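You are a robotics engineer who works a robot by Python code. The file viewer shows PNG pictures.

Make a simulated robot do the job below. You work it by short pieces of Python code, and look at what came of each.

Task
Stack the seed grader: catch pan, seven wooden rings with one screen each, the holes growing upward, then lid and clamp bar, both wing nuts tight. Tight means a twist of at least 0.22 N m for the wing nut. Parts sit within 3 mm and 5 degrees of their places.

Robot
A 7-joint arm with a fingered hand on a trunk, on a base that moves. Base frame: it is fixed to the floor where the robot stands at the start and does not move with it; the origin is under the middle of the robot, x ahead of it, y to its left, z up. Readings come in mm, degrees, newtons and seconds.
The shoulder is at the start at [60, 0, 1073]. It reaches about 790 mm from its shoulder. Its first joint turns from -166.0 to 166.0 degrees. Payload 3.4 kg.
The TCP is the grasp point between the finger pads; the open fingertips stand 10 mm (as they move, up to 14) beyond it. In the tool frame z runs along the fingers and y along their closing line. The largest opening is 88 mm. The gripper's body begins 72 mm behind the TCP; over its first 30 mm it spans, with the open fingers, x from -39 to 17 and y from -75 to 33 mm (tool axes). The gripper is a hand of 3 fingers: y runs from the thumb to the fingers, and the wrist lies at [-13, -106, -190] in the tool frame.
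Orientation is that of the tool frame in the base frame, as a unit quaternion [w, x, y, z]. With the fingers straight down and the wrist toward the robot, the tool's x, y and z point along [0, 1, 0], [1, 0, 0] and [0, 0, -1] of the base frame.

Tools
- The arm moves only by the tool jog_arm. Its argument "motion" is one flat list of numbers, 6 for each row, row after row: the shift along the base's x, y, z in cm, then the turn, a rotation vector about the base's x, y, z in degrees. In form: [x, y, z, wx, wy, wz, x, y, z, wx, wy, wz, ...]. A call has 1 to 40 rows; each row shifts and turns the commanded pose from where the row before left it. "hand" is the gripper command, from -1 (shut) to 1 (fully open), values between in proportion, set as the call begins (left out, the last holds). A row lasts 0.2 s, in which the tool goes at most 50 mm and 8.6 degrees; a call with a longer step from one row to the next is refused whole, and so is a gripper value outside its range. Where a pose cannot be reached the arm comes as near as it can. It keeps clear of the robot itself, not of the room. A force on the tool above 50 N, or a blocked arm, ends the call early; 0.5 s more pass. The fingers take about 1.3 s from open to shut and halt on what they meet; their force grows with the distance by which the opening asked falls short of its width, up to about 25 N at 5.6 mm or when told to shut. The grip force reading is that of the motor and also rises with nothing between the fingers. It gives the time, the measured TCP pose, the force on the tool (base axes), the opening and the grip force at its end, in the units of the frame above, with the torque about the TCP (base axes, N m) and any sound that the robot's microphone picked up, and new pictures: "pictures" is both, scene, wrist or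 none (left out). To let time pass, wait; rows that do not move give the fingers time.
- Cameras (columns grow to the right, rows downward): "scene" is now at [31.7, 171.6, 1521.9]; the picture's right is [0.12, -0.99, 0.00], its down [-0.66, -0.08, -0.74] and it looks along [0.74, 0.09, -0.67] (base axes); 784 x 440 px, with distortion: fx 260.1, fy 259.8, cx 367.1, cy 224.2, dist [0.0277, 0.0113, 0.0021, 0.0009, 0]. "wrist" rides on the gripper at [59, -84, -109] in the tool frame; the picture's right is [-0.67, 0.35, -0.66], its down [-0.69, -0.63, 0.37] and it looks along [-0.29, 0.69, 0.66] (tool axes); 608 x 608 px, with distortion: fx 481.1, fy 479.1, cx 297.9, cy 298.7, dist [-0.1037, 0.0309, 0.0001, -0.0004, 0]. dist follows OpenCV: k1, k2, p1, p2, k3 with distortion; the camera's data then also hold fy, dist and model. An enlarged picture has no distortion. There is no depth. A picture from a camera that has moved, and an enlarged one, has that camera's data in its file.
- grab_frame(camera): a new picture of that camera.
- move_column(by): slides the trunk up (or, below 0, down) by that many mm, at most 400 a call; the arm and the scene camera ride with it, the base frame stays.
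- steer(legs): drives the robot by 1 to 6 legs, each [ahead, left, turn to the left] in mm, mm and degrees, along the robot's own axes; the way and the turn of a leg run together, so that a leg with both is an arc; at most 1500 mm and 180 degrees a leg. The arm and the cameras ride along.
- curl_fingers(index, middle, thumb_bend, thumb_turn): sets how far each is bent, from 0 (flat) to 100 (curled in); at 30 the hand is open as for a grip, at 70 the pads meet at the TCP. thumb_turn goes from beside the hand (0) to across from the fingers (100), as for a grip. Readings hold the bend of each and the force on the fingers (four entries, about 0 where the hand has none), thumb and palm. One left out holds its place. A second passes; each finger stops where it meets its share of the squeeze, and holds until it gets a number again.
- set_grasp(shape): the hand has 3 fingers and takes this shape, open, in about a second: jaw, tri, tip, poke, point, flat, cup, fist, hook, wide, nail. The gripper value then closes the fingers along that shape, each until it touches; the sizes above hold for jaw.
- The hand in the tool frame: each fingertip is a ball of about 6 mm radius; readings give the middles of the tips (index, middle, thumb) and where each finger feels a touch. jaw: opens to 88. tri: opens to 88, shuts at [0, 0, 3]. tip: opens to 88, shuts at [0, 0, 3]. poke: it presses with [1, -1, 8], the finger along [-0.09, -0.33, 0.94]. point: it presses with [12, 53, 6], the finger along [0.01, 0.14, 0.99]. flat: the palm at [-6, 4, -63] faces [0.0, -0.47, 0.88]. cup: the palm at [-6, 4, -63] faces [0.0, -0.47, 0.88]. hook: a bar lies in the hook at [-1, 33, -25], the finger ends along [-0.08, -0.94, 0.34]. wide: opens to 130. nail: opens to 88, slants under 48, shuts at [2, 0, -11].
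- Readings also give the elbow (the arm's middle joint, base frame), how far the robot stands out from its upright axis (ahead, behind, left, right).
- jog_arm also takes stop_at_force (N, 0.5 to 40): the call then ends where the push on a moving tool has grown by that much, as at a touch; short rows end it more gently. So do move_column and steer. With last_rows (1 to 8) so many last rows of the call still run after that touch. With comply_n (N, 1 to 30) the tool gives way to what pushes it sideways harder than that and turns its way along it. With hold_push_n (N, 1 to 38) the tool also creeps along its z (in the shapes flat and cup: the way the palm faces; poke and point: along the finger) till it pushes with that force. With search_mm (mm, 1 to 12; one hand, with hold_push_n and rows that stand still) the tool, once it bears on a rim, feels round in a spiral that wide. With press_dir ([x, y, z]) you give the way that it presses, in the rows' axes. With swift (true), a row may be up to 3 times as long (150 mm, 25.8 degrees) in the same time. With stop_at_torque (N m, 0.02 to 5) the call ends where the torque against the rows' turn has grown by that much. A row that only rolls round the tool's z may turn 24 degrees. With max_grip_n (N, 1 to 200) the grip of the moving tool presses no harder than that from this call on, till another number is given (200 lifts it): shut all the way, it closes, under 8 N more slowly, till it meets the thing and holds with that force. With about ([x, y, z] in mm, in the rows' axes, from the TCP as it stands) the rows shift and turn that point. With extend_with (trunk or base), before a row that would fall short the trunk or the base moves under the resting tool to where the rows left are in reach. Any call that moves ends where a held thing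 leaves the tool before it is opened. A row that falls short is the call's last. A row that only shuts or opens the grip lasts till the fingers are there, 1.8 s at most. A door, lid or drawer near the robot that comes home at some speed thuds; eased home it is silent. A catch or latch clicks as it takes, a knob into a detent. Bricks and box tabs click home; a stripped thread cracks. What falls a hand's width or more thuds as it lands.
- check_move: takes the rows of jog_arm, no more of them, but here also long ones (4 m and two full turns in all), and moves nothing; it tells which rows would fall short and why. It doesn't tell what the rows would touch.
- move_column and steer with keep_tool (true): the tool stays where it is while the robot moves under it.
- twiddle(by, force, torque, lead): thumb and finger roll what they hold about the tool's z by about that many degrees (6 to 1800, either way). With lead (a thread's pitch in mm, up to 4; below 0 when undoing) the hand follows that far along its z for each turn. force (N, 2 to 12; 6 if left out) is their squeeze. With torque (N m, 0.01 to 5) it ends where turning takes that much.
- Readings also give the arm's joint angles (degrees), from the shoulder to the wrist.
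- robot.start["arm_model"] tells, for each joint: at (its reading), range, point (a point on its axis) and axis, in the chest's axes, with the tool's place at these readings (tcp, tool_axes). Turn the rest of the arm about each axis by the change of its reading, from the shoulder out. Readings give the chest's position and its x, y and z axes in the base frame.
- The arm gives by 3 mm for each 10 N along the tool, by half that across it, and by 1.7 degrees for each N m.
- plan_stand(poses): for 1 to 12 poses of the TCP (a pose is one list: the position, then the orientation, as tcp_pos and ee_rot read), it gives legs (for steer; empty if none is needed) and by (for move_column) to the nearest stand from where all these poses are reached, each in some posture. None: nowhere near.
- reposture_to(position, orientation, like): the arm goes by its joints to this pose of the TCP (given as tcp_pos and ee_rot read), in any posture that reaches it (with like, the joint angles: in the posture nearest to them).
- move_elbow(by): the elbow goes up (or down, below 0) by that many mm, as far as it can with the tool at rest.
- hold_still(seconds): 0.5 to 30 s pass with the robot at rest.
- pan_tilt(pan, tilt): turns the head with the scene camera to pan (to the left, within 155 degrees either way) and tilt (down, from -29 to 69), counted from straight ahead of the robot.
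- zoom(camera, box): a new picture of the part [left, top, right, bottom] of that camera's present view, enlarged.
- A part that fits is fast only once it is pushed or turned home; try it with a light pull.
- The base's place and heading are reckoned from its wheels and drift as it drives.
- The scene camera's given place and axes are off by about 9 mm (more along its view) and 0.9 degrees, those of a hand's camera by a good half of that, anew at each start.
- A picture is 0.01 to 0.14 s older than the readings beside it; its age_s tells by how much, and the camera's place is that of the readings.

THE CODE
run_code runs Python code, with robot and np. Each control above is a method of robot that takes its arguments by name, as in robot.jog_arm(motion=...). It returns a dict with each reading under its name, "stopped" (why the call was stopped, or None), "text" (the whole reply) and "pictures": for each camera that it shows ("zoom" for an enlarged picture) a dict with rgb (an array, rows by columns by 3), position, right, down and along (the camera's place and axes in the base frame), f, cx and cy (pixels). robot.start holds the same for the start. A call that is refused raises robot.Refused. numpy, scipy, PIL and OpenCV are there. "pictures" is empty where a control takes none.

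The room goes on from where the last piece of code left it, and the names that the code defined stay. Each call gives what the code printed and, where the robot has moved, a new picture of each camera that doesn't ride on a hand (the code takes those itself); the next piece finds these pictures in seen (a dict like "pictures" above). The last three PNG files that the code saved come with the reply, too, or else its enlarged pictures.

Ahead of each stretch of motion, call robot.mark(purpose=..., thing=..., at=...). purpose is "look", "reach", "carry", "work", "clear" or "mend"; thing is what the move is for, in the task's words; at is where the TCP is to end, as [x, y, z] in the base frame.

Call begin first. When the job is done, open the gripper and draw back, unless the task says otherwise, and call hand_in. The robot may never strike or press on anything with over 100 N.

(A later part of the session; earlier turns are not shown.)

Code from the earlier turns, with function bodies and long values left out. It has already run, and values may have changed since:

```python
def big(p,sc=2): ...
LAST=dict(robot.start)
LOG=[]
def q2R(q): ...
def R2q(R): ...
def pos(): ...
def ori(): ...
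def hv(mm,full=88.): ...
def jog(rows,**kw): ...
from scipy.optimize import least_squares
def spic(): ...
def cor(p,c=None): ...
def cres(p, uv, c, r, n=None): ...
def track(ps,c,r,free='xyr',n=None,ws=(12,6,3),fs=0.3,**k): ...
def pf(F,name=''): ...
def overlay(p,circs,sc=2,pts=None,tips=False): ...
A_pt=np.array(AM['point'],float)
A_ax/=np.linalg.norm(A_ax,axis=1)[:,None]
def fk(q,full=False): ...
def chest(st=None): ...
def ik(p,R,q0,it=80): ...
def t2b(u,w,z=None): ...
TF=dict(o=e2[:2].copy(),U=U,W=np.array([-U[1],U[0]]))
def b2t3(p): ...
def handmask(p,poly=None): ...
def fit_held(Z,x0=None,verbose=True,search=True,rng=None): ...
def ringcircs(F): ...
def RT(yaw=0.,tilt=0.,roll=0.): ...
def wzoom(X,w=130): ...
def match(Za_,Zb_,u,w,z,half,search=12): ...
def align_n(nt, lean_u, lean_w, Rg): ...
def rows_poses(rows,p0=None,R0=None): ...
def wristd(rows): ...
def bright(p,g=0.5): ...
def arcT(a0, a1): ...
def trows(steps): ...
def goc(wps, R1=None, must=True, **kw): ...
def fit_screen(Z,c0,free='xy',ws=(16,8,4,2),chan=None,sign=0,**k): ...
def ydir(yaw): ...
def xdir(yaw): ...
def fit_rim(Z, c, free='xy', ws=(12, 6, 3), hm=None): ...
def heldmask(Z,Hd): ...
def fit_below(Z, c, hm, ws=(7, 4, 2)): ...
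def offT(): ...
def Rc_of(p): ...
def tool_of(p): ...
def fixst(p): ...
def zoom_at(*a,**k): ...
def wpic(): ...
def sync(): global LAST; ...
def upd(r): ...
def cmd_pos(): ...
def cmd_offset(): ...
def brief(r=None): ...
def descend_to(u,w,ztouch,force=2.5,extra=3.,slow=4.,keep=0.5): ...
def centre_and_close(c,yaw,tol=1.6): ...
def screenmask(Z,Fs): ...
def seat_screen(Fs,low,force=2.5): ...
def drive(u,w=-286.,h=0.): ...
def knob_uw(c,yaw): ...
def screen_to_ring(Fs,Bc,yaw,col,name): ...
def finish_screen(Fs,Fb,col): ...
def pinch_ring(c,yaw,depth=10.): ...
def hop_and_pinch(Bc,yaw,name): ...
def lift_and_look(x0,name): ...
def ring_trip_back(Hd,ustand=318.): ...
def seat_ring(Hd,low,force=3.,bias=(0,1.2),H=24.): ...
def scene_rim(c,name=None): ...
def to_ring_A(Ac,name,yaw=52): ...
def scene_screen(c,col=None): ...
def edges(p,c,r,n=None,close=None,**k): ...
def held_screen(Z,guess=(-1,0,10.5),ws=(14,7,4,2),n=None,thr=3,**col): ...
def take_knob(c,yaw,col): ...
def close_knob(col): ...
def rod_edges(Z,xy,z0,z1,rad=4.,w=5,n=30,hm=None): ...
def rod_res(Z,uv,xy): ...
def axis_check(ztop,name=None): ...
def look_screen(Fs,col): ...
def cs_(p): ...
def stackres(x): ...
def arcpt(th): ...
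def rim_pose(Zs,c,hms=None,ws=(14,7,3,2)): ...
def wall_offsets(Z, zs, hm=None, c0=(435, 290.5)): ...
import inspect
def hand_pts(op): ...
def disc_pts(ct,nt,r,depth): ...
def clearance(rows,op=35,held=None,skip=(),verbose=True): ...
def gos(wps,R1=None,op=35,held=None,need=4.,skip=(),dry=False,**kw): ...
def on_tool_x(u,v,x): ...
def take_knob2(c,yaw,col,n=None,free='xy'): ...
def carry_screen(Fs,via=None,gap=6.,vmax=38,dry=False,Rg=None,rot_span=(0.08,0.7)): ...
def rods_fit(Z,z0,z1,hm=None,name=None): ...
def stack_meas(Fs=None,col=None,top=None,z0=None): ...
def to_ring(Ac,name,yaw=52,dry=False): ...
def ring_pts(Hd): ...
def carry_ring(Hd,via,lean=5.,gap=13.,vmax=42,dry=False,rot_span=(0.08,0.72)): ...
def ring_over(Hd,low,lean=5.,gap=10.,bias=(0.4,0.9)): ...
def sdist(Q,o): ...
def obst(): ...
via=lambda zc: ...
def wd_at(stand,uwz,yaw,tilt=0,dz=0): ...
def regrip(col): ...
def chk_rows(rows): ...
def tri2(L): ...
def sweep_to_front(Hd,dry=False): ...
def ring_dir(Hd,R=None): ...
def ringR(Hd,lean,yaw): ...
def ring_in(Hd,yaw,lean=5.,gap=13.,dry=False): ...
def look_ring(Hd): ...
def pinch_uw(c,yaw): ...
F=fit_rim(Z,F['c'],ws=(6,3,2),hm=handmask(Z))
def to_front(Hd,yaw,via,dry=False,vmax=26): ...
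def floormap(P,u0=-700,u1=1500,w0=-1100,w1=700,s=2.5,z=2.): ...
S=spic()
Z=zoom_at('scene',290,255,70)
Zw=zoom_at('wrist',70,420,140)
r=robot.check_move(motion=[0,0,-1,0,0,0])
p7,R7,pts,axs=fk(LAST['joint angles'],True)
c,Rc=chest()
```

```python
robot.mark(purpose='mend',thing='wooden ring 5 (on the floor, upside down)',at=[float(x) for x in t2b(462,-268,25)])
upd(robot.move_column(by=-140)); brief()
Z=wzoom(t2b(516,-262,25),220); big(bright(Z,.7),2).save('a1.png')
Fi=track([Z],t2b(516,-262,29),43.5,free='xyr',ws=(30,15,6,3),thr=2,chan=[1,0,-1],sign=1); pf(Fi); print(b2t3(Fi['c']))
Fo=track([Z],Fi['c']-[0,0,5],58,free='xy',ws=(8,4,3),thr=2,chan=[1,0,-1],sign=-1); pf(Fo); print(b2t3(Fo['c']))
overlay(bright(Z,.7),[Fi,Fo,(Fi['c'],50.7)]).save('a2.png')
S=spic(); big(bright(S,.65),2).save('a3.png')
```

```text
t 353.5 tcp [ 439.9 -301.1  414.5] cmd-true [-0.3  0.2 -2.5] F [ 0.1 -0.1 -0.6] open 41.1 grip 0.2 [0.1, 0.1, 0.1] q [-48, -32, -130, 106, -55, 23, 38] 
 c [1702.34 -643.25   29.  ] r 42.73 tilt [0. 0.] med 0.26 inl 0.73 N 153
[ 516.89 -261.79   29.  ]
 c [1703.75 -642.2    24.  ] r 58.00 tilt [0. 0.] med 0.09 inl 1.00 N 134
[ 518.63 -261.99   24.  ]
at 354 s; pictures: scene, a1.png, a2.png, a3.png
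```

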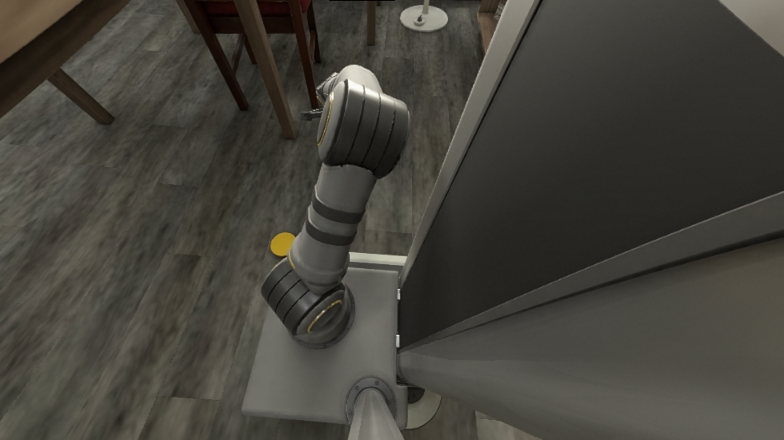

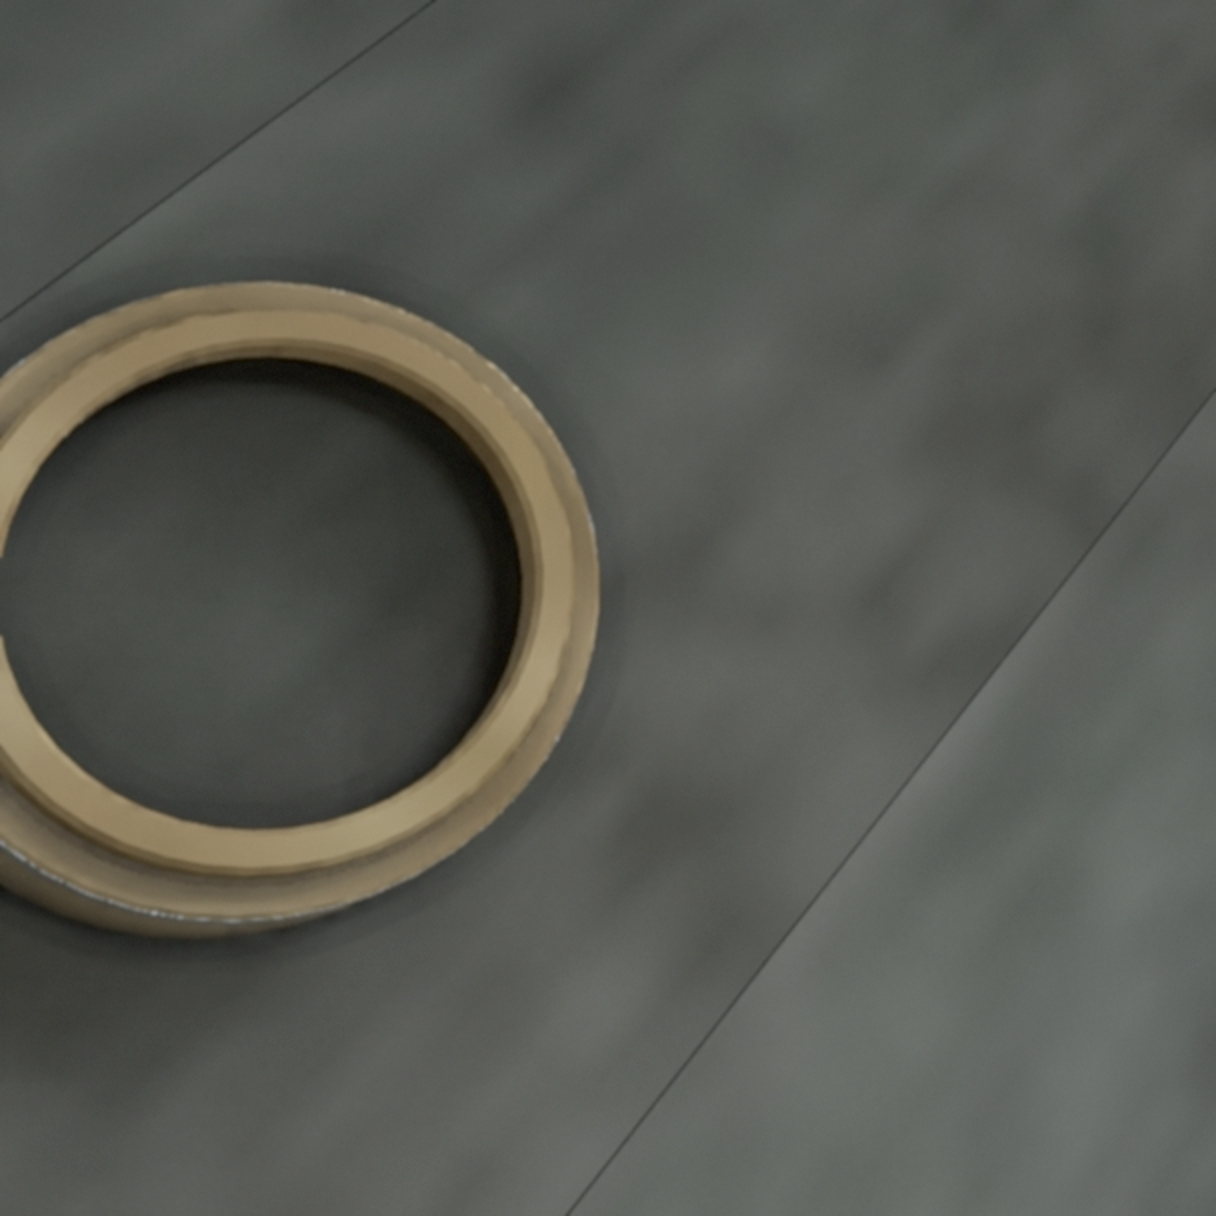

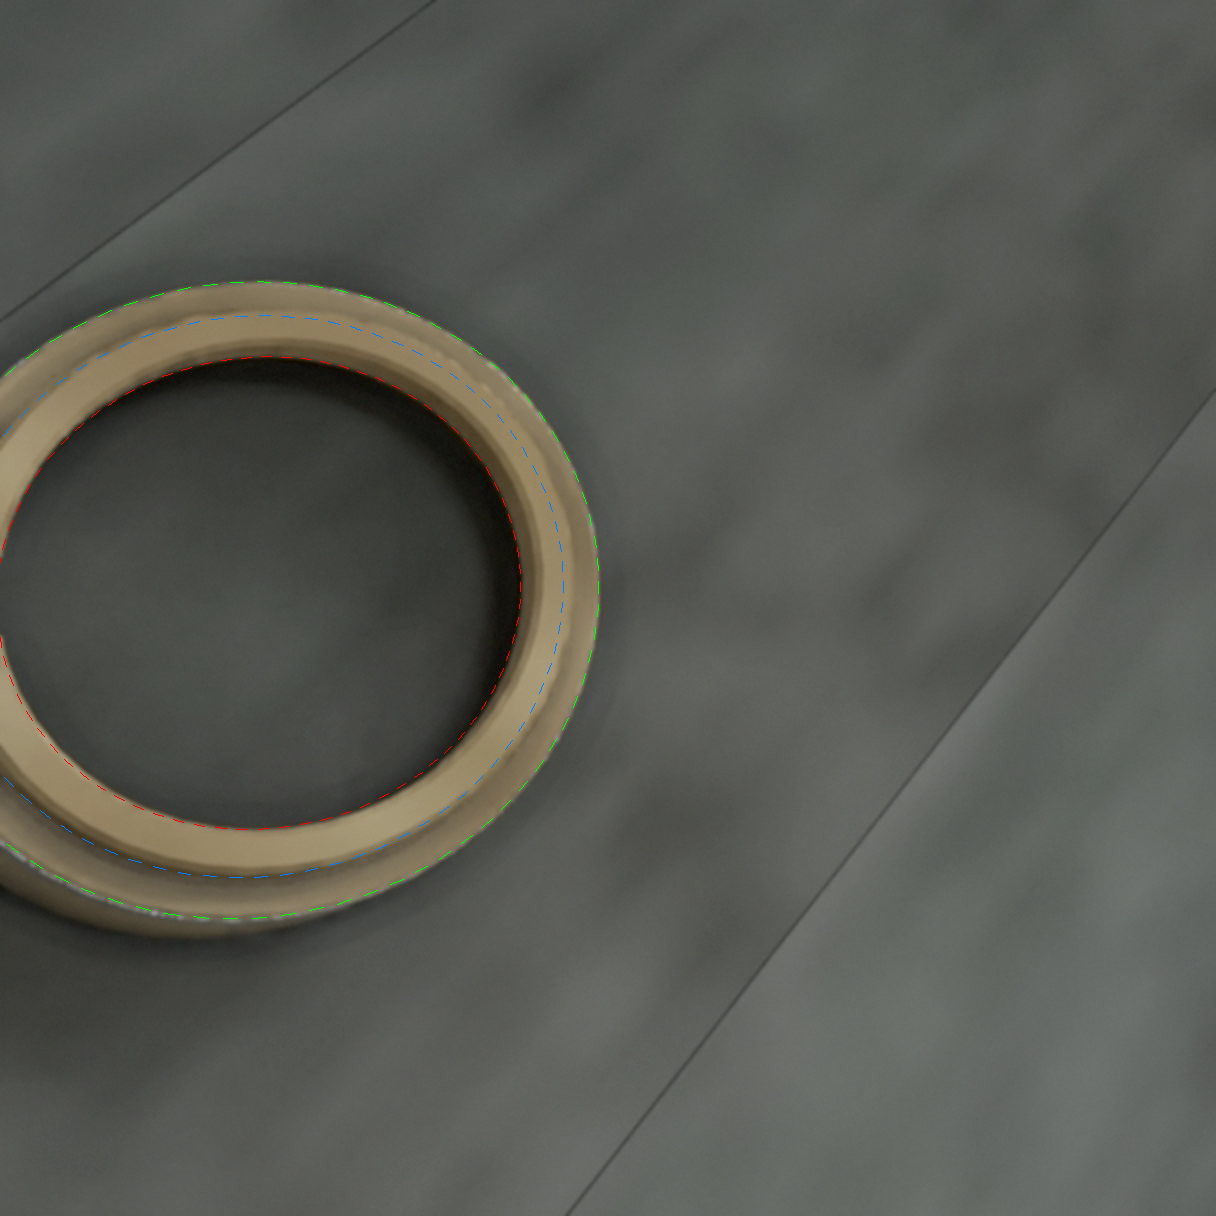

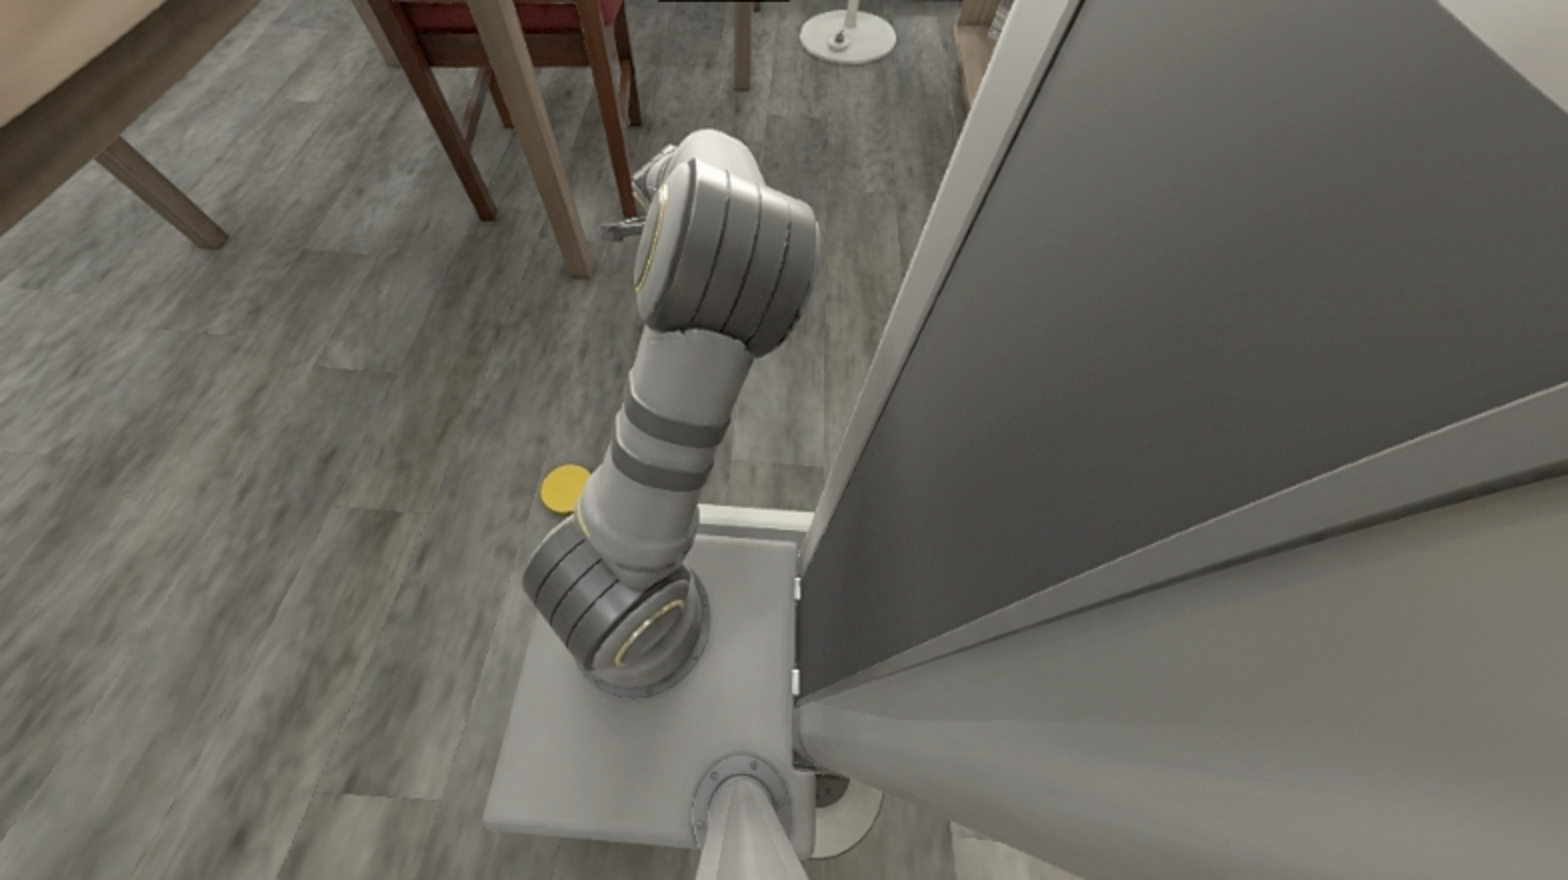

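```python
cR=np.array([518.6,-262.,24.]); yaw=-84
def pinch_inv(c,yaw): return np.asarray(c)[:2]-50.6*ydir(yaw)+0.3*xdir(yaw)
pu=pinch_inv(cR,yaw)
goc([t2b(*pu,150),t2b(*pu,50)],RT(yaw,-9),vmax=44,acc=9,blend=40,rot_span=(0,0.6),hand=hv(36,130)); brief(); print(b2t3(LAST['elbow']))
def fit_inv(Z,c,free='xy',ws=(14,6,3),hm=None,n=None):
    # upside-down ring: c is the centre of its shoulder plane (5 mm under the spigot's face)
    pc=cor(Z); x=np.r_[np.asarray(c,float),(0,0) if n is None else np.asarray(n[:2])/n[2]]; idx=['xyzab'.index(k) for k in free]
    for w in ws:
        nn=np.r_[x[3:],1.]; nn/=np.linalg.norm(nn); d=x[:2]-pc['position'][:2]; a=np.degrees(np.arctan2(d[1],d[0])); obs=[]
        for r_,dz,arc,sg in ((58.,0.,(a-75,a+75),-1),(44.3,5.,(a+115,a+245),0),(44.3,-4.,(a-65,a+65),1),(58.,-24.,(a+115,a+245),-1)):
            kw=dict(chan=[1,0,-1],sign=sg) if sg else {}
            o=edges(Z,x[:3]+dz*nn,r_,nn,w=w,arc=arc,thr=1.5,**kw)
            if hm is not None and len(o): o=o[~hm[o[:,1].astype(int),o[:,0].astype(int)]]
            if len(o): obs.append((r_,dz,o))
        def f(y):
            v=x.copy(); v[idx]=y; nn=np.r_[v[3:],1.]; nn/=np.linalg.norm(nn); return np.concatenate([cres(pc,o,v[:3]+dz*nn,r_,nn) for r_,dz,o in obs])
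        s=least_squares(f,x[idx],loss='cauchy',f_scale=0.3); x[idx]=s.x
    nn=np.r_[x[3:],1.]; nn/=np.linalg.norm(nn)
    F=dict(c=x[:3],n=nn,r=58.,pts=np.concatenate([o for _,_,o in obs]),med=np.median(np.abs(s.fun)),inl=np.mean(np.abs(s.fun)<.6)); R=q2R(Z['st']['ee_rot']); F['ct']=R.T@(F['c']-np.array(Z['st']['tcp_pos'])); F['nt']=R.T@nn
    print('inverted ring',b2t3(F['c']),'lean',np.degrees([nn[:2]@TF['U'],nn[:2]@TF['W']]),'in tool',F['ct'],'med %.2f inl %.2f'%(F['med'],F['inl']),[len(o) for _,_,o in obs]); return F
def invcircs(F): return [(F['c'],58.,F['n']),(F['c']+5*F['n'],44.3,F['n']),(F['c']-4*F['n'],44.3,F['n']),(F['c']-24*F['n'],58.,F['n'])]
Z=zoom_at('wrist',270,310,420); F=fit_inv(Z,t2b(*cR),free='xyz',hm=handmask(Z)); overlay(bright(Z,.7),invcircs(F),pts=F['pts'],tips=True).save('a1.png')
```

```text
CHECK: would fall short: row 10, 11, 12, 13 (row 10: joint 2, 3, 5 at its end (1 is at the shoulder); short by 25.0 mm and 0.0 degrees; another posture of the arm reaches the last pose; with extend_with the robot looks for a place from which the rows are in reach) wrist distance 393.0 506.0
Traceback (most recent call last):
  File "code161", line 5, in <module>
    goc([t2b(*pu,150),t2b(*pu,50)],RT(yaw,-9),vmax=44,acc=9,blend=40,rot_span=(0,0.6),hand=hv(36,130)); brief(); print(b2t3(LAST['elbow']))
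    ~~~^^^^^^^^^^^^^^^^^^^^^^^^^^^^^^^^^^^^^^^^^^^^^^^^^^^^^^^^^^^^^^^^^^^^^^^^^^^^^^^^^^^^^^^^^^^^^^^
  File "code53", line 15, in goc
    if must: raise RuntimeError('not moved')
             ^^^^^^^^^^^^^^^^^^^^^^^^^^^^^^^
RuntimeError: not moved
at 354 s; pictures: scene
```

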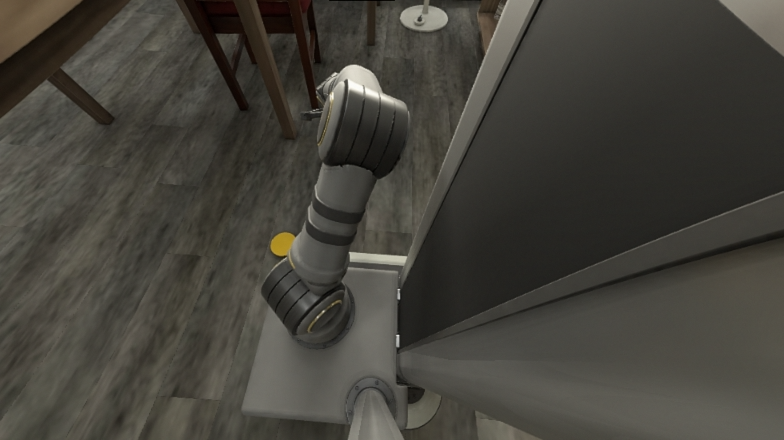

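```python
def pinch_inv(c,yaw): return np.asarray(c)[:2]-50.6*ydir(yaw)+0.3*xdir(yaw)
def ikb(P,R,q0):
    c,Rc=chest(); return ik(Rc.T@(P-c),Rc.T@R,q0)
def joint_path(q0,q1,n=9):
    c,Rc=chest()
    for t in np.linspace(0,1,n):
        q=np.array(q0)*(1-t)+np.array(q1)*t; p,R,pts,axs=fk(q,True); print('%.2f'%t,'tcp',b2t3(c+Rc@p).round(),'wrist',b2t3(c+Rc@pts[5]).round(),'elbow',b2t3(c+Rc@pts[3]).round(),'tool z',(Rc@R)[2,2].round(2))
pu=pinch_inv(cR,yaw)
q1,e,m=ikb(t2b(*pu,150),RT(yaw,-9),[84,70,0,90,0,-10,0]); print(q1.round(),e,m)
q2,e,m=ikb(t2b(*pu,25),RT(yaw,-9),q1); print(q2.round(),e,m)
joint_path(LAST['joint angles'],q1)
```

```text
[ 87.  69.   0.  91.  -3. -25.   1.] 4.280555213866241e-13 49.20844800712263
[ 86.  96.  -1.  63.  -4. -25.   3.] 1.8425522732827445e-13 21.630306075591974
0.00 tcp [ 442. -299.  412.] wrist [ 337. -320.  602.] elbow [  74. -403.  748.] tool z -1.0
0.12 tcp [ 474. -305.  554.] wrist [ 315. -327.  701.] elbow [  19. -387.  779.] tool z -0.95
0.25 tcp [ 478. -285.  654.] wrist [ 290. -300.  761.] elbow [ -18. -344.  796.] tool z -0.84
0.38 tcp [ 486. -242.  686.] wrist [ 285. -254.  771.] elbow [ -24. -289.  796.] tool z -0.75
0.50 tcp [ 509. -203.  642.] wrist [ 309. -214.  728.] elbow [   2. -239.  780.] tool z -0.72
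0.62 tcp [ 535. -193.  536.] wrist [ 345. -203.  642.] elbow [  52. -210.  749.] tool z -0.77
0.75 tcp [ 541. -214.  396.] wrist [ 370. -225.  531.] elbow [ 111. -213.  706.] tool z -0.86
0.88 tcp [ 514. -247.  259.] wrist [ 366. -263.  417.] elbow [ 164. -247.  655.] tool z -0.94
1.00 tcp [ 468. -267.  150.] wrist [ 336. -294.  321.] elbow [ 195. -304.  600.] tool z -0.99
at 354 s; pictures: none, as the robot has not moved
```

```python
def fit_inv(Z,c,free='xy',ws=(14,6,3),hm=None,n=None):
    # upside-down ring: c is the centre of its shoulder plane (5 mm under the spigot's face)
    pc=cor(Z); x=np.r_[np.asarray(c,float),(0,0) if n is None else np.asarray(n[:2])/n[2]]; idx=['xyzab'.index(k) for k in free]
    for w in ws:
        nn=np.r_[x[3:],1.]; nn/=np.linalg.norm(nn); d=x[:2]-pc['position'][:2]; a=np.degrees(np.arctan2(d[1],d[0])); obs=[]
        for r_,dz,arc,sg in ((58.,0.,(a-75,a+75),-1),(44.3,5.,(a+115,a+245),0),(44.3,-4.,(a-65,a+65),1),(58.,-24.,(a+115,a+245),-1)):
            kw=dict(chan=[1,0,-1],sign=sg) if sg else {}
            o=edges(Z,x[:3]+dz*nn,r_,nn,w=w,arc=arc,thr=1.5,**kw)
            if hm is not None and len(o): o=o[~hm[o[:,1].astype(int),o[:,0].astype(int)]]
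            if len(o): obs.append((r_,dz,o))
        def f(y):
            v=x.copy(); v[idx]=y; nn=np.r_[v[3:],1.]; nn/=np.linalg.norm(nn); return np.concatenate([cres(pc,o,v[:3]+dz*nn,r_,nn) for r_,dz,o in obs])
        s=least_squares(f,x[idx],loss='cauchy',f_scale=0.3); x[idx]=s.x
    nn=np.r_[x[3:],1.]; nn/=np.linalg.norm(nn)
    F=dict(c=x[:3],n=nn,r=58.,pts=np.concatenate([o for _,_,o in obs]),med=np.median(np.abs(s.fun)),inl=np.mean(np.abs(s.fun)<.6)); R=q2R(Z['st']['ee_rot']); F['ct']=R.T@(F['c']-np.array(Z['st']['tcp_pos'])); F['nt']=R.T@nn
    print('inverted ring',b2t3(F['c']),'lean',np.degrees([nn[:2]@TF['U'],nn[:2]@TF['W']]),'in tool',F['ct'],'med %.2f inl %.2f'%(F['med'],F['inl']),[len(o) for _,_,o in obs]); return F
def invcircs(F): return [(F['c'],58.,F['n']),(F['c']+5*F['n'],44.3,F['n']),(F['c']-4*F['n'],44.3,F['n']),(F['c']-24*F['n'],58.,F['n'])]
upd(robot.reposture_to(position=[float(x) for x in t2b(*pu,110)],orientation=[float(x) for x in R2q(RT(yaw,-9))],like=[87,77,0,84,-3,-25,1])); brief()
Z=zoom_at('wrist',220,330,420); F=fit_inv(Z,t2b(*cR),free='xyz',hm=handmask(Z)); overlay(bright(Z,.7),invcircs(F),pts=F['pts'],tips=True).save('a1.png')
```

```text
t 358.2 tcp [ 467.8 -267.7  111.3] cmd-true [ 0.3  0.7 -1.3] F [ 0.1 -0.2  0.6] open 40.9 grip 0.1 [0.0, 0.0, 0.1] q [85, 77, -1, 83, -4, -26, 4] 
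inverted ring [ 517.61 -261.26   23.55] lean [0. 0.] in tool [ 1.   36.07 94.48] med 0.13 inl 0.85 [46, 65, 23, 65]
at 358 s; pictures: scene, a1.png
```

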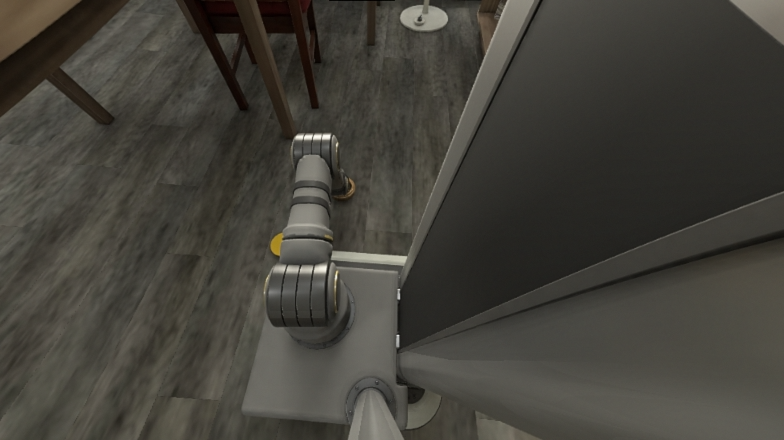

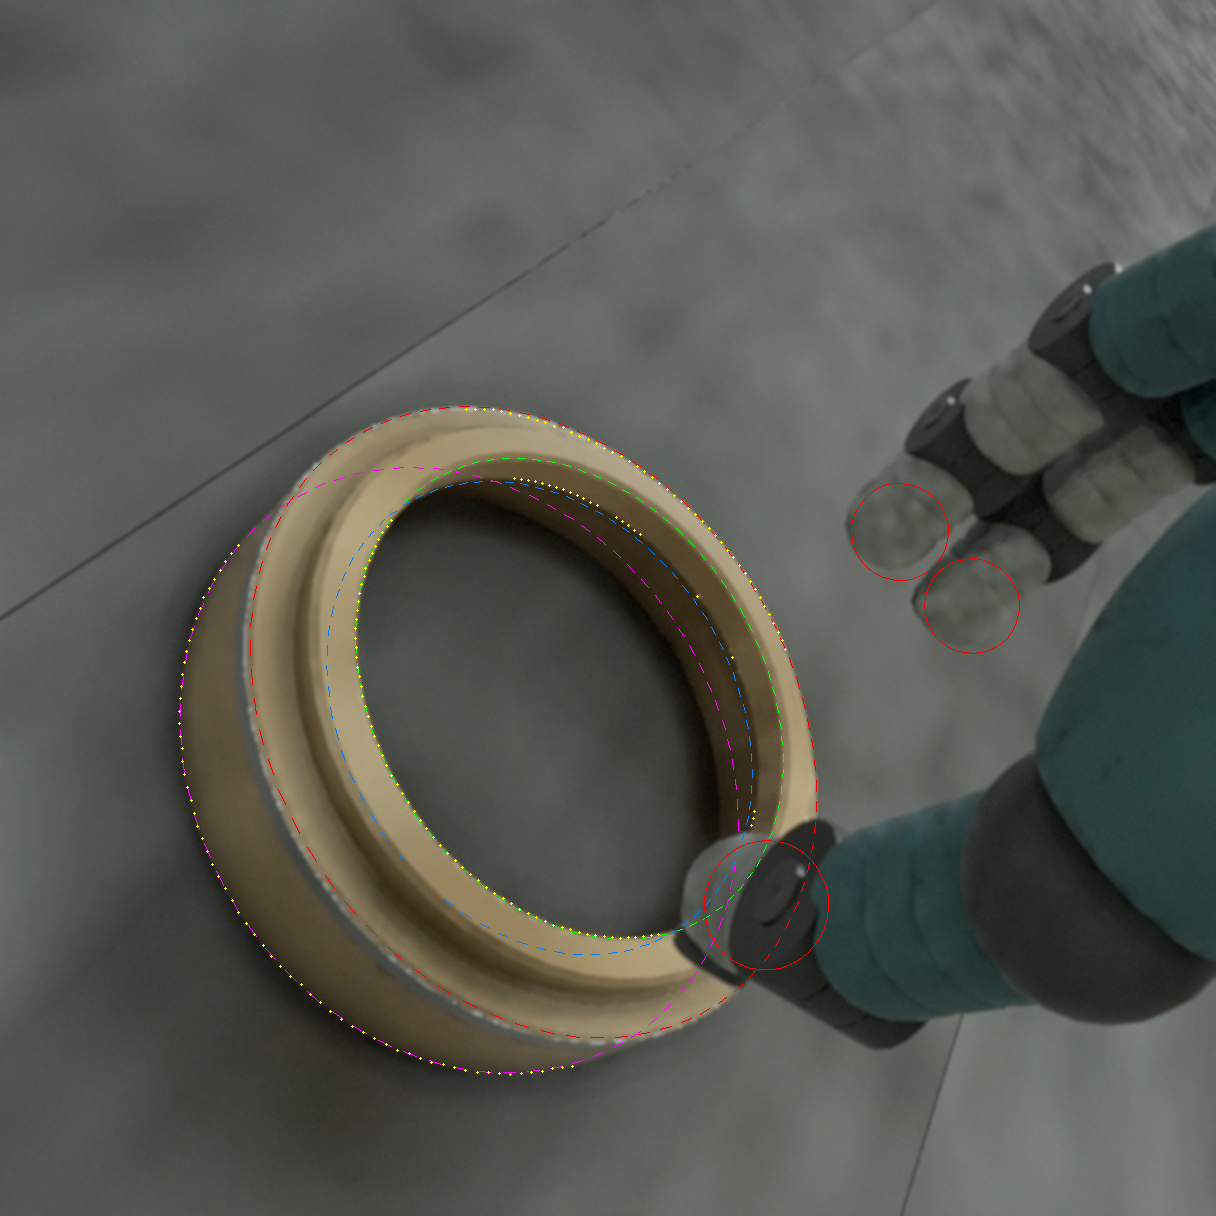

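```python
cR=b2t3(F['c']); pu=pinch_inv(cR,yaw)
goc([t2b(*pu,25.3)],RT(yaw,-9),vmax=22,acc=5,hand=hv(36,130)); brief()
Z=zoom_at('wrist',320,310,400); F=fit_inv(Z,F['c'],free='xyz',ws=(10,5,3),hm=handmask(Z)); overlay(bright(Z,.7),invcircs(F),pts=F['pts'],tips=True).save('a1.png')
print('TCP over the shoulder plane',pos()[2]-F['c'][2],'radial',np.linalg.norm((F['c']-pos())[:2]))
```

```text
t 360.3 tcp [ 466.8 -266.9   25.7] cmd-true [ 0.6  0.6 -0.7] F [-0.1  0.5  0.4] open 35.2 grip 0.0 [0.0, 0.0, 0.0] q [84, 96, -2, 63, -3, -26, 4] 
inverted ring [ 515.14 -260.6    26.12] lean [0. 0.] in tool [ 1.21 48.15  7.5 ] med 0.07 inl 0.98 [12, 10, 27, 43]
TCP over the shoulder plane -0.38136946963191676 radial 48.7411690317778
at 360 s; pictures: scene, a1.png
```

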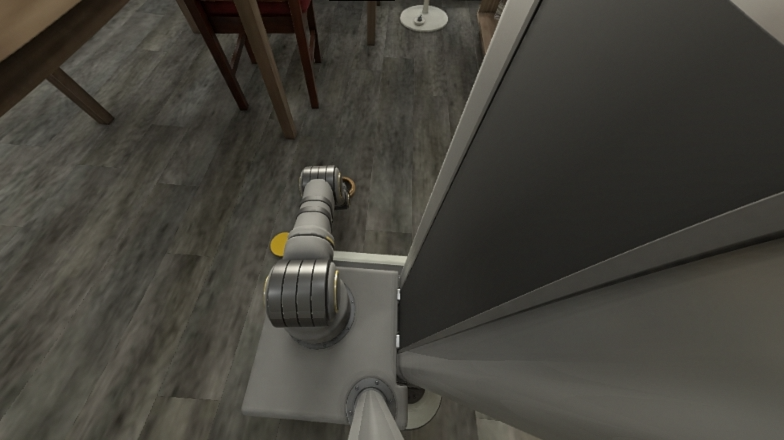

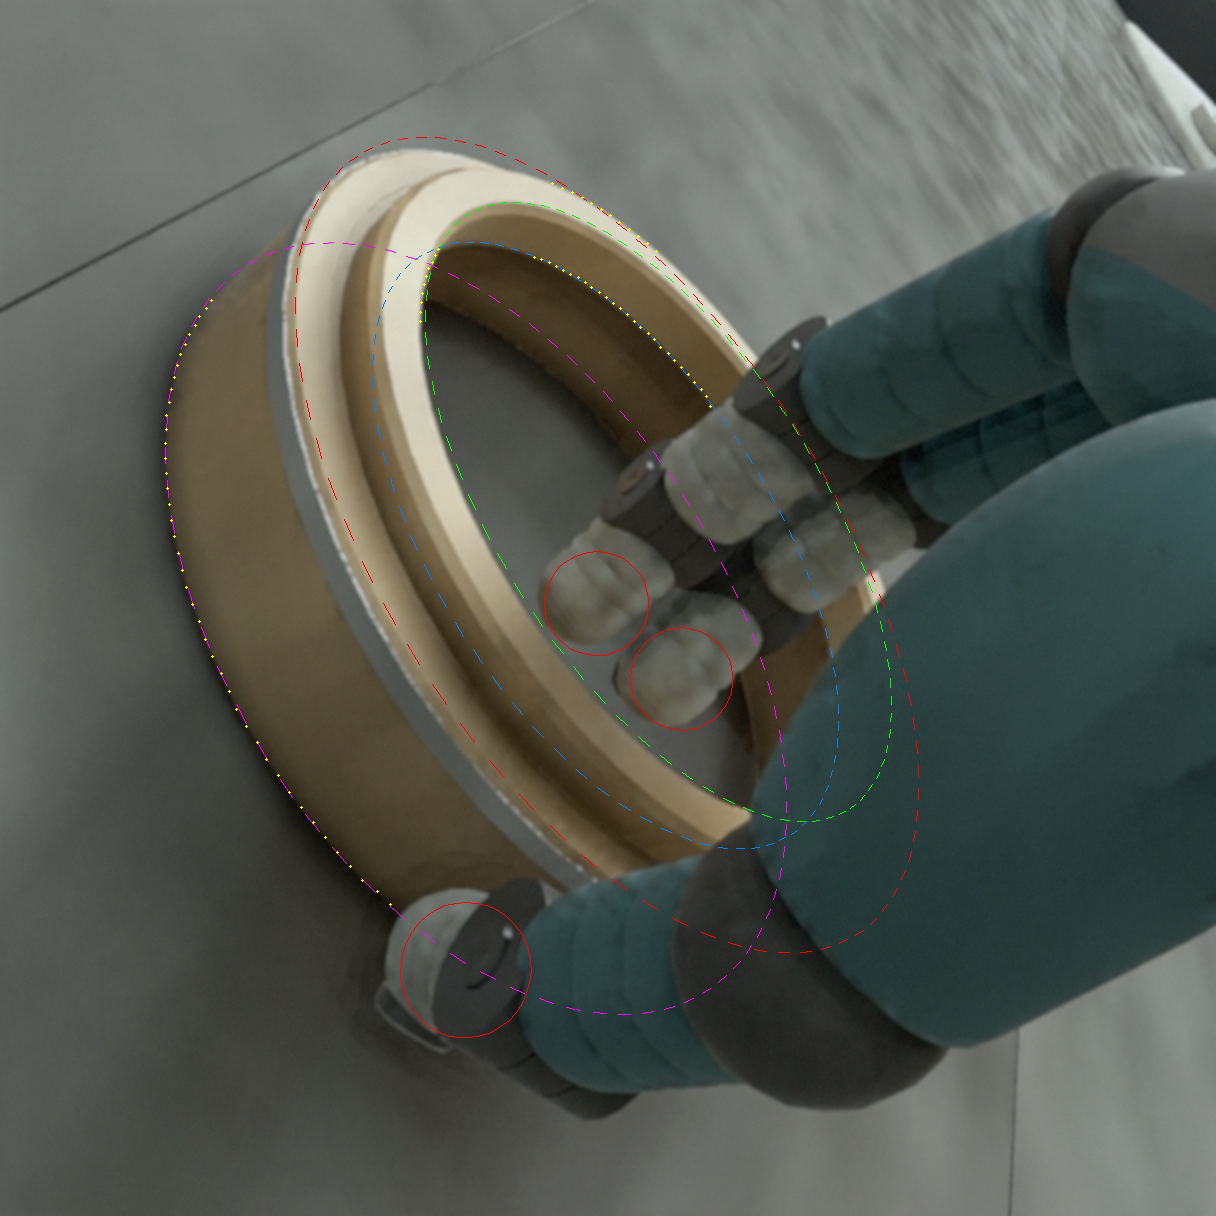

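```python
src=inspect.getsource(fit_inv).replace("((58.,0.,(a-75,a+75),-1),(44.3,5.,(a+115,a+245),0),(44.3,-4.,(a-65,a+65),1),(58.,-24.,(a+115,a+245),-1))",
 "((57.8,0.,(a+50,a+85),0),(57.8,0.,(a-85,a-50),0),(44.3,5.,(a+115,a+245),0),(44.3,5.,(a-60,a+60),0),(44.3,-3.3,(a-65,a+65),1),(58.,-24.,(a+115,a+245),-1))")
exec(src)
F=fit_inv(Z,t2b(*cR),free='xyz',ws=(8,5,3),hm=handmask(Z)); overlay(bright(Z,.7),invcircs(F),pts=F['pts'],tips=True).save('a2.png')
h=pos()[2]-F['c'][2]; rad=np.linalg.norm((F['c']-pos())[:2]); print('TCP over the shoulder plane',h,'radial',rad)
if 0.3<h<3.0 and abs(rad-51)<2:
    jog([[0]*6]*3,hand=-1,max_grip_n=20); brief(); print(LAST['fingertips'])
    goc([pos()+cmd_offset()+[0,0,30]],None,vmax=10,acc=4); brief(); print(LAST['fingertips'])
    Z=zoom_at('wrist',320,310,400); n0=ori()@np.array([0,np.sin(np.radians(10)),-np.cos(np.radians(10))])
    Hi=fit_inv(Z,pos()+ori()@(F['ct']+[0,0,1.5]),free='xyzab',ws=(14,8,4,3),hm=handmask(Z),n=n0); overlay(bright(Z,.7),invcircs(Hi),pts=Hi['pts'],tips=True).save('a1.png')
```

```text
inverted ring [ 516.27 -260.57   24.95] lean [0. 0.] in tool [ 1.13 49.07  8.83] med 0.14 inl 0.99 [7, 33, 25, 27, 43]
TCP over the shoulder plane 0.7850298364619164 radial 49.86647761298903
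t 362.3 tcp [ 466.9 -266.9   25.8] cmd-true [ 0.6  0.6 -0.6] F [ 0.5 -0.2  0.6] open 6.7 grip 16.1 [9.4, 5.6, 14.0] q [84, 96, -2, 63, -3, -26, 4] 
   >> mean force: [0.09, 0.03, 0.03] / touch: [[5.8, 3.7, 3.3], [-10.6, 3.9, 3.1], [-0.1, -10.1, 3.4]]
[[6.1, 6.7, 4.6], [-9.2, 8.1, 3.4], [0.4, -13.9, 1.6]]
t 364.1 tcp [ 467.2 -264.8   55.5] cmd-true [ 0.3 -1.5 -0.3] F [-0.2 -0.8 -0.4] open 6.9 grip 17.0 [12.9, 4.6, 16.6] q [85, 89, -1, 71, -2, -27, 2] 
   >> touch: [[0.5, 3.6, 3.0], [-8.3, 2.1, 2.0], [-1.3, -10.2, 3.0]]
[[0.2, 7.3, 2.8], [-8.4, 7.4, 3.3], [0.4, -13.9, 1.6]]
inverted ring [ 510.15 -259.59   59.9 ] lean [0.26 6.12] in tool [ 0.76 43.38  2.56] med 0.15 inl 0.95 [7, 18, 23, 25, 20]
at 364 s; pictures: scene, a2.png, a1.png
```

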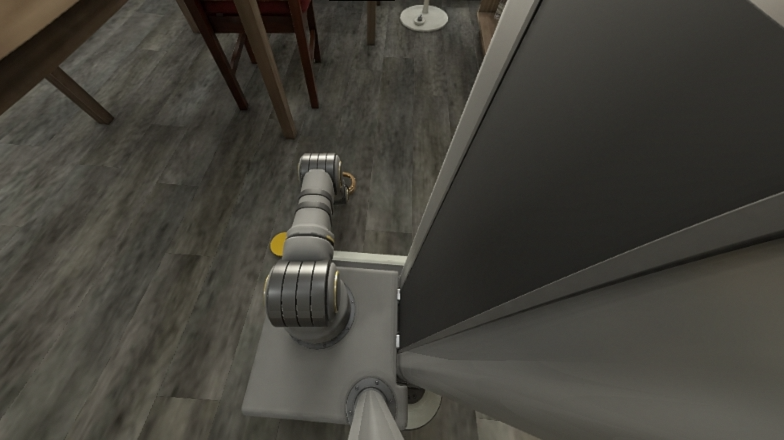

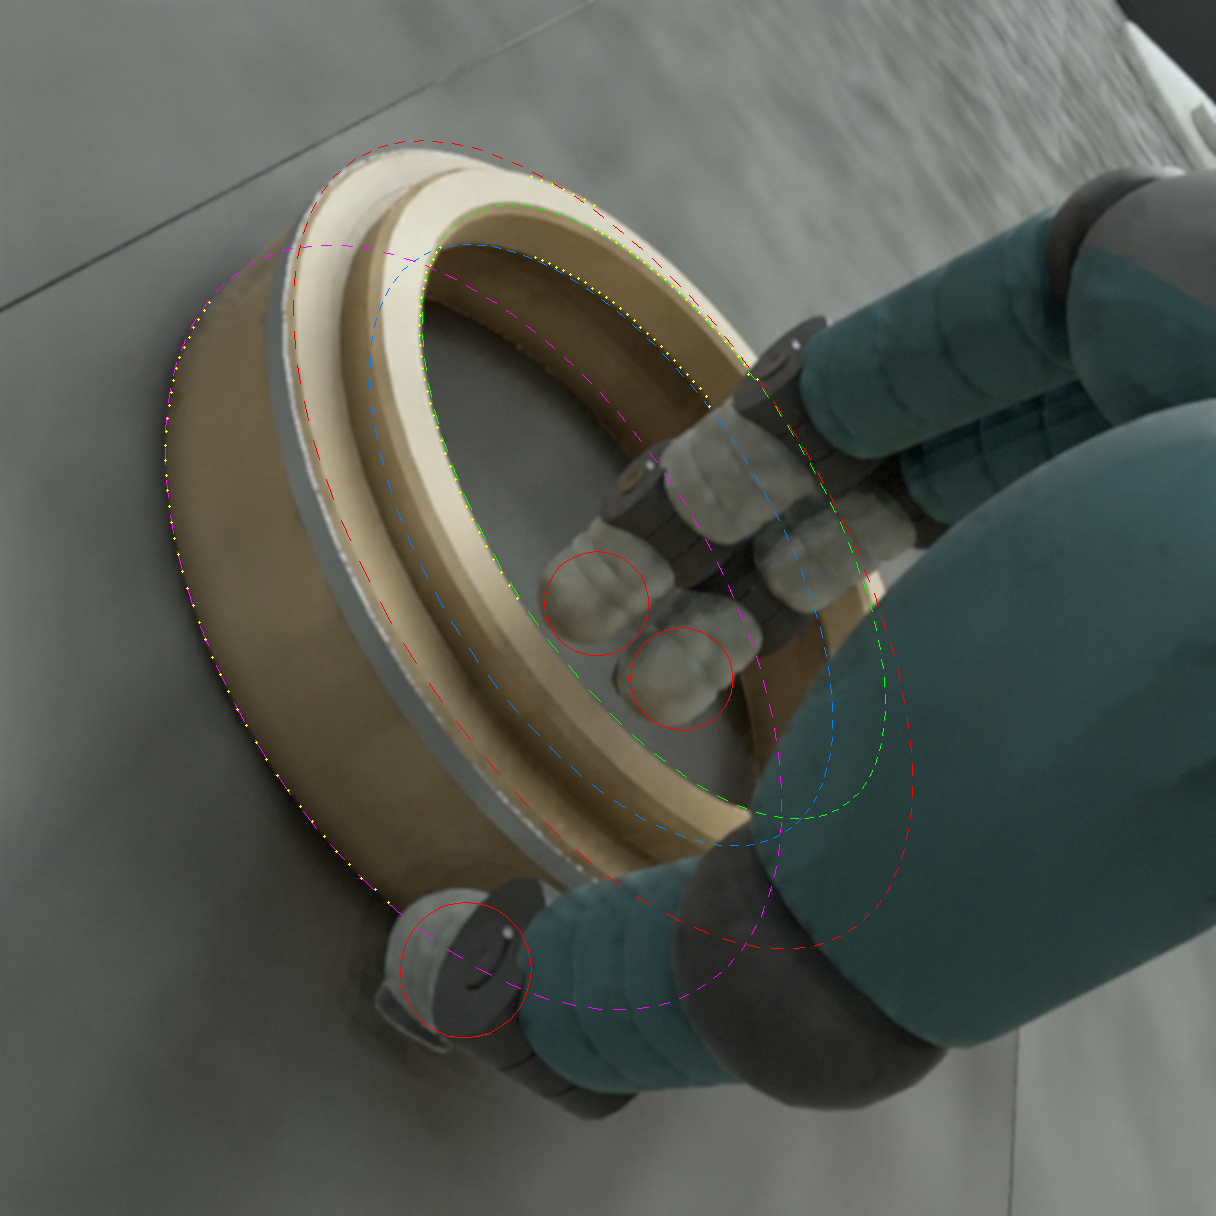

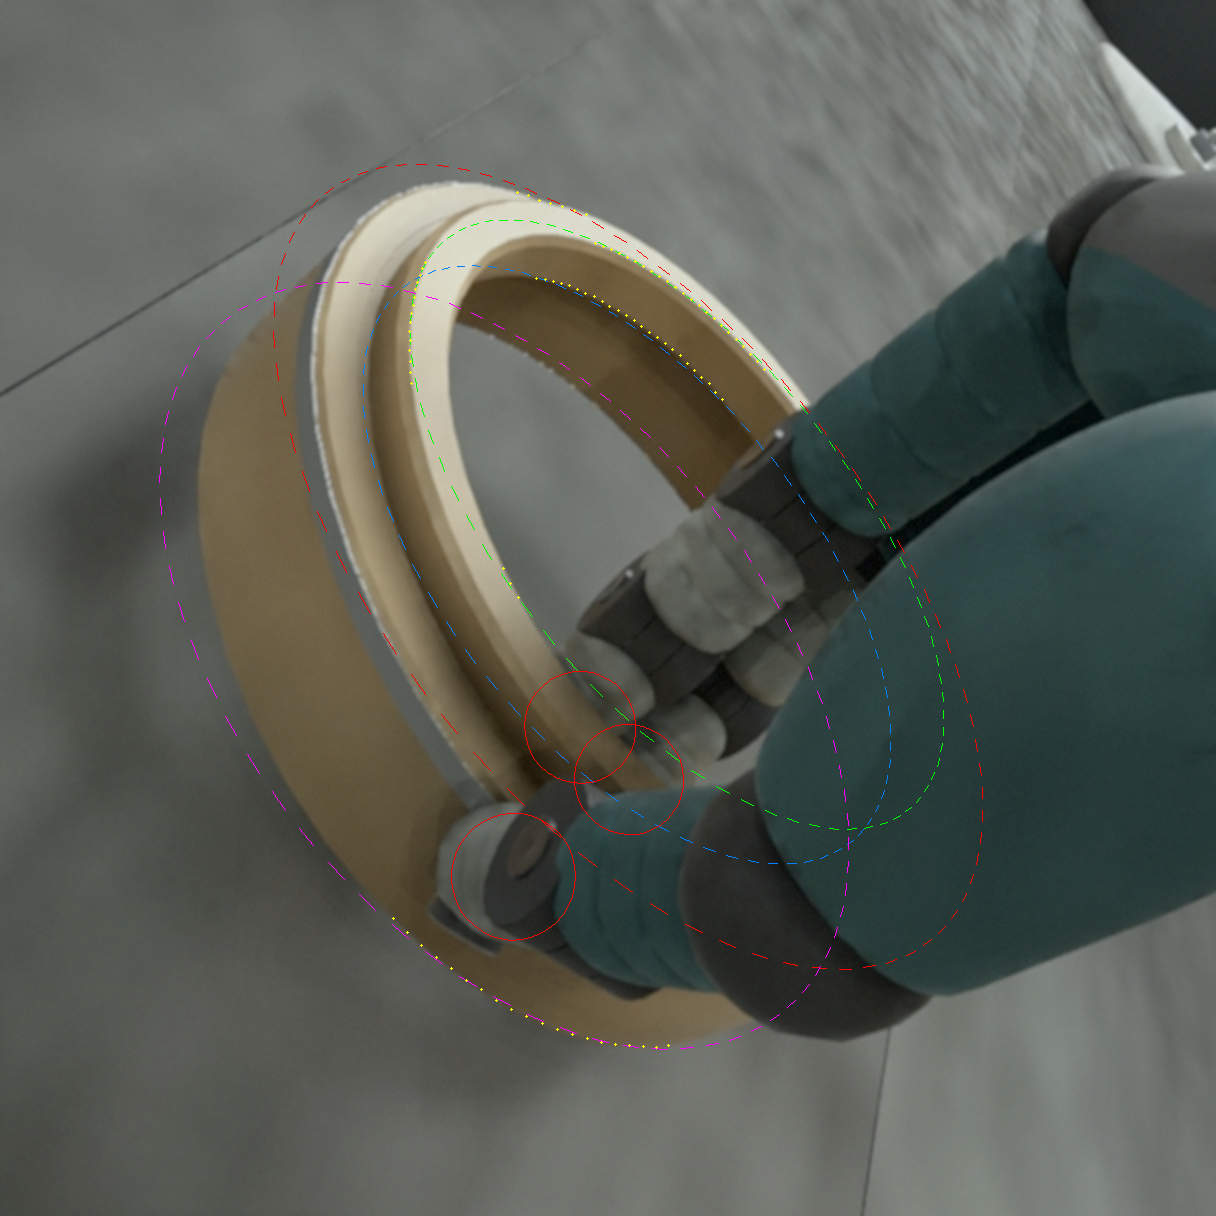

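```python
def held_inv(Z,ct0,tilt=10.):
    R=ori(); best=None
    for dx in (-7,-3.5,0,3.5):
        for t in (tilt-3,tilt+2):
            n0=R@np.array([0,np.sin(np.radians(t)),-np.cos(np.radians(t))])
            import io,contextlib
            with contextlib.redirect_stdout(io.StringIO()):
                try: H=fit_inv(Z,pos()+R@(np.array(ct0)+[dx,0,(t-tilt)*0.87]),free='xyzab',ws=(12,6,3),hm=handmask(Z),n=n0)
                except Exception: continue
            sc=len(H['pts'])*H['inl']
            if best is None or sc>best[0]: best=(sc,H)
    return fit_inv(Z,best[1]['c'],free='xyzab',ws=(4,3),hm=handmask(Z),n=best[1]['n'])
Za=Z; Hi=held_inv(Za,[-1,48,10],11); print(Hi['nt'])
upd(robot.hold_still(seconds=2)); brief(); print(LAST['fingertips'])
Z=zoom_at('wrist',320,310,400); Hi=fit_inv(Z,Hi['c'],free='xyzab',ws=(8,4,3),hm=handmask(Z),n=Hi['n']); print(Hi['nt']); overlay(bright(Z,.7),invcircs(Hi),pts=Hi['pts'],tips=True).save('a1.png')
print('image change',np.abs(Z['rgb'].astype(float)-Za['rgb']).mean())
```

```text
inverted ring [ 515.45 -264.35   56.11] lean [-1.78  1.72] in tool [-4.51 47.49  7.09] med 0.06 inl 0.98 [10, 30, 20, 22, 65]
[ 0.03  0.13 -0.99]
t 366.1 tcp [ 467.2 -264.8   55.4] cmd-true [ 0.3 -1.4 -0.2] F [-0.2  0.5 -0.2] open 6.8 grip 16.9 [12.8, 5.3, 17.5] q [85, 89, -1, 71, -2, -27, 2] 
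   >> mean force: [0.07, -0.17, -0.75] / touch: [[1.5, 4.4, 3.3], [-8.8, 3.4, 2.3], [-2.1, -10.2, 3.2]]
[[2.6, 7.4, 2.5], [-8.4, 7.4, 3.3], [-0.8, -13.8, 2.0]]
inverted ring [ 515.41 -261.67   55.94] lean [-1.93  2.14] in tool [-1.85 47.72  7.17] med 0.07 inl 0.99 [9, 32, 22, 24, 65]
[ 0.04  0.13 -0.99]
image change 7.969022319367498
at 366 s; pictures: scene, a1.png
```

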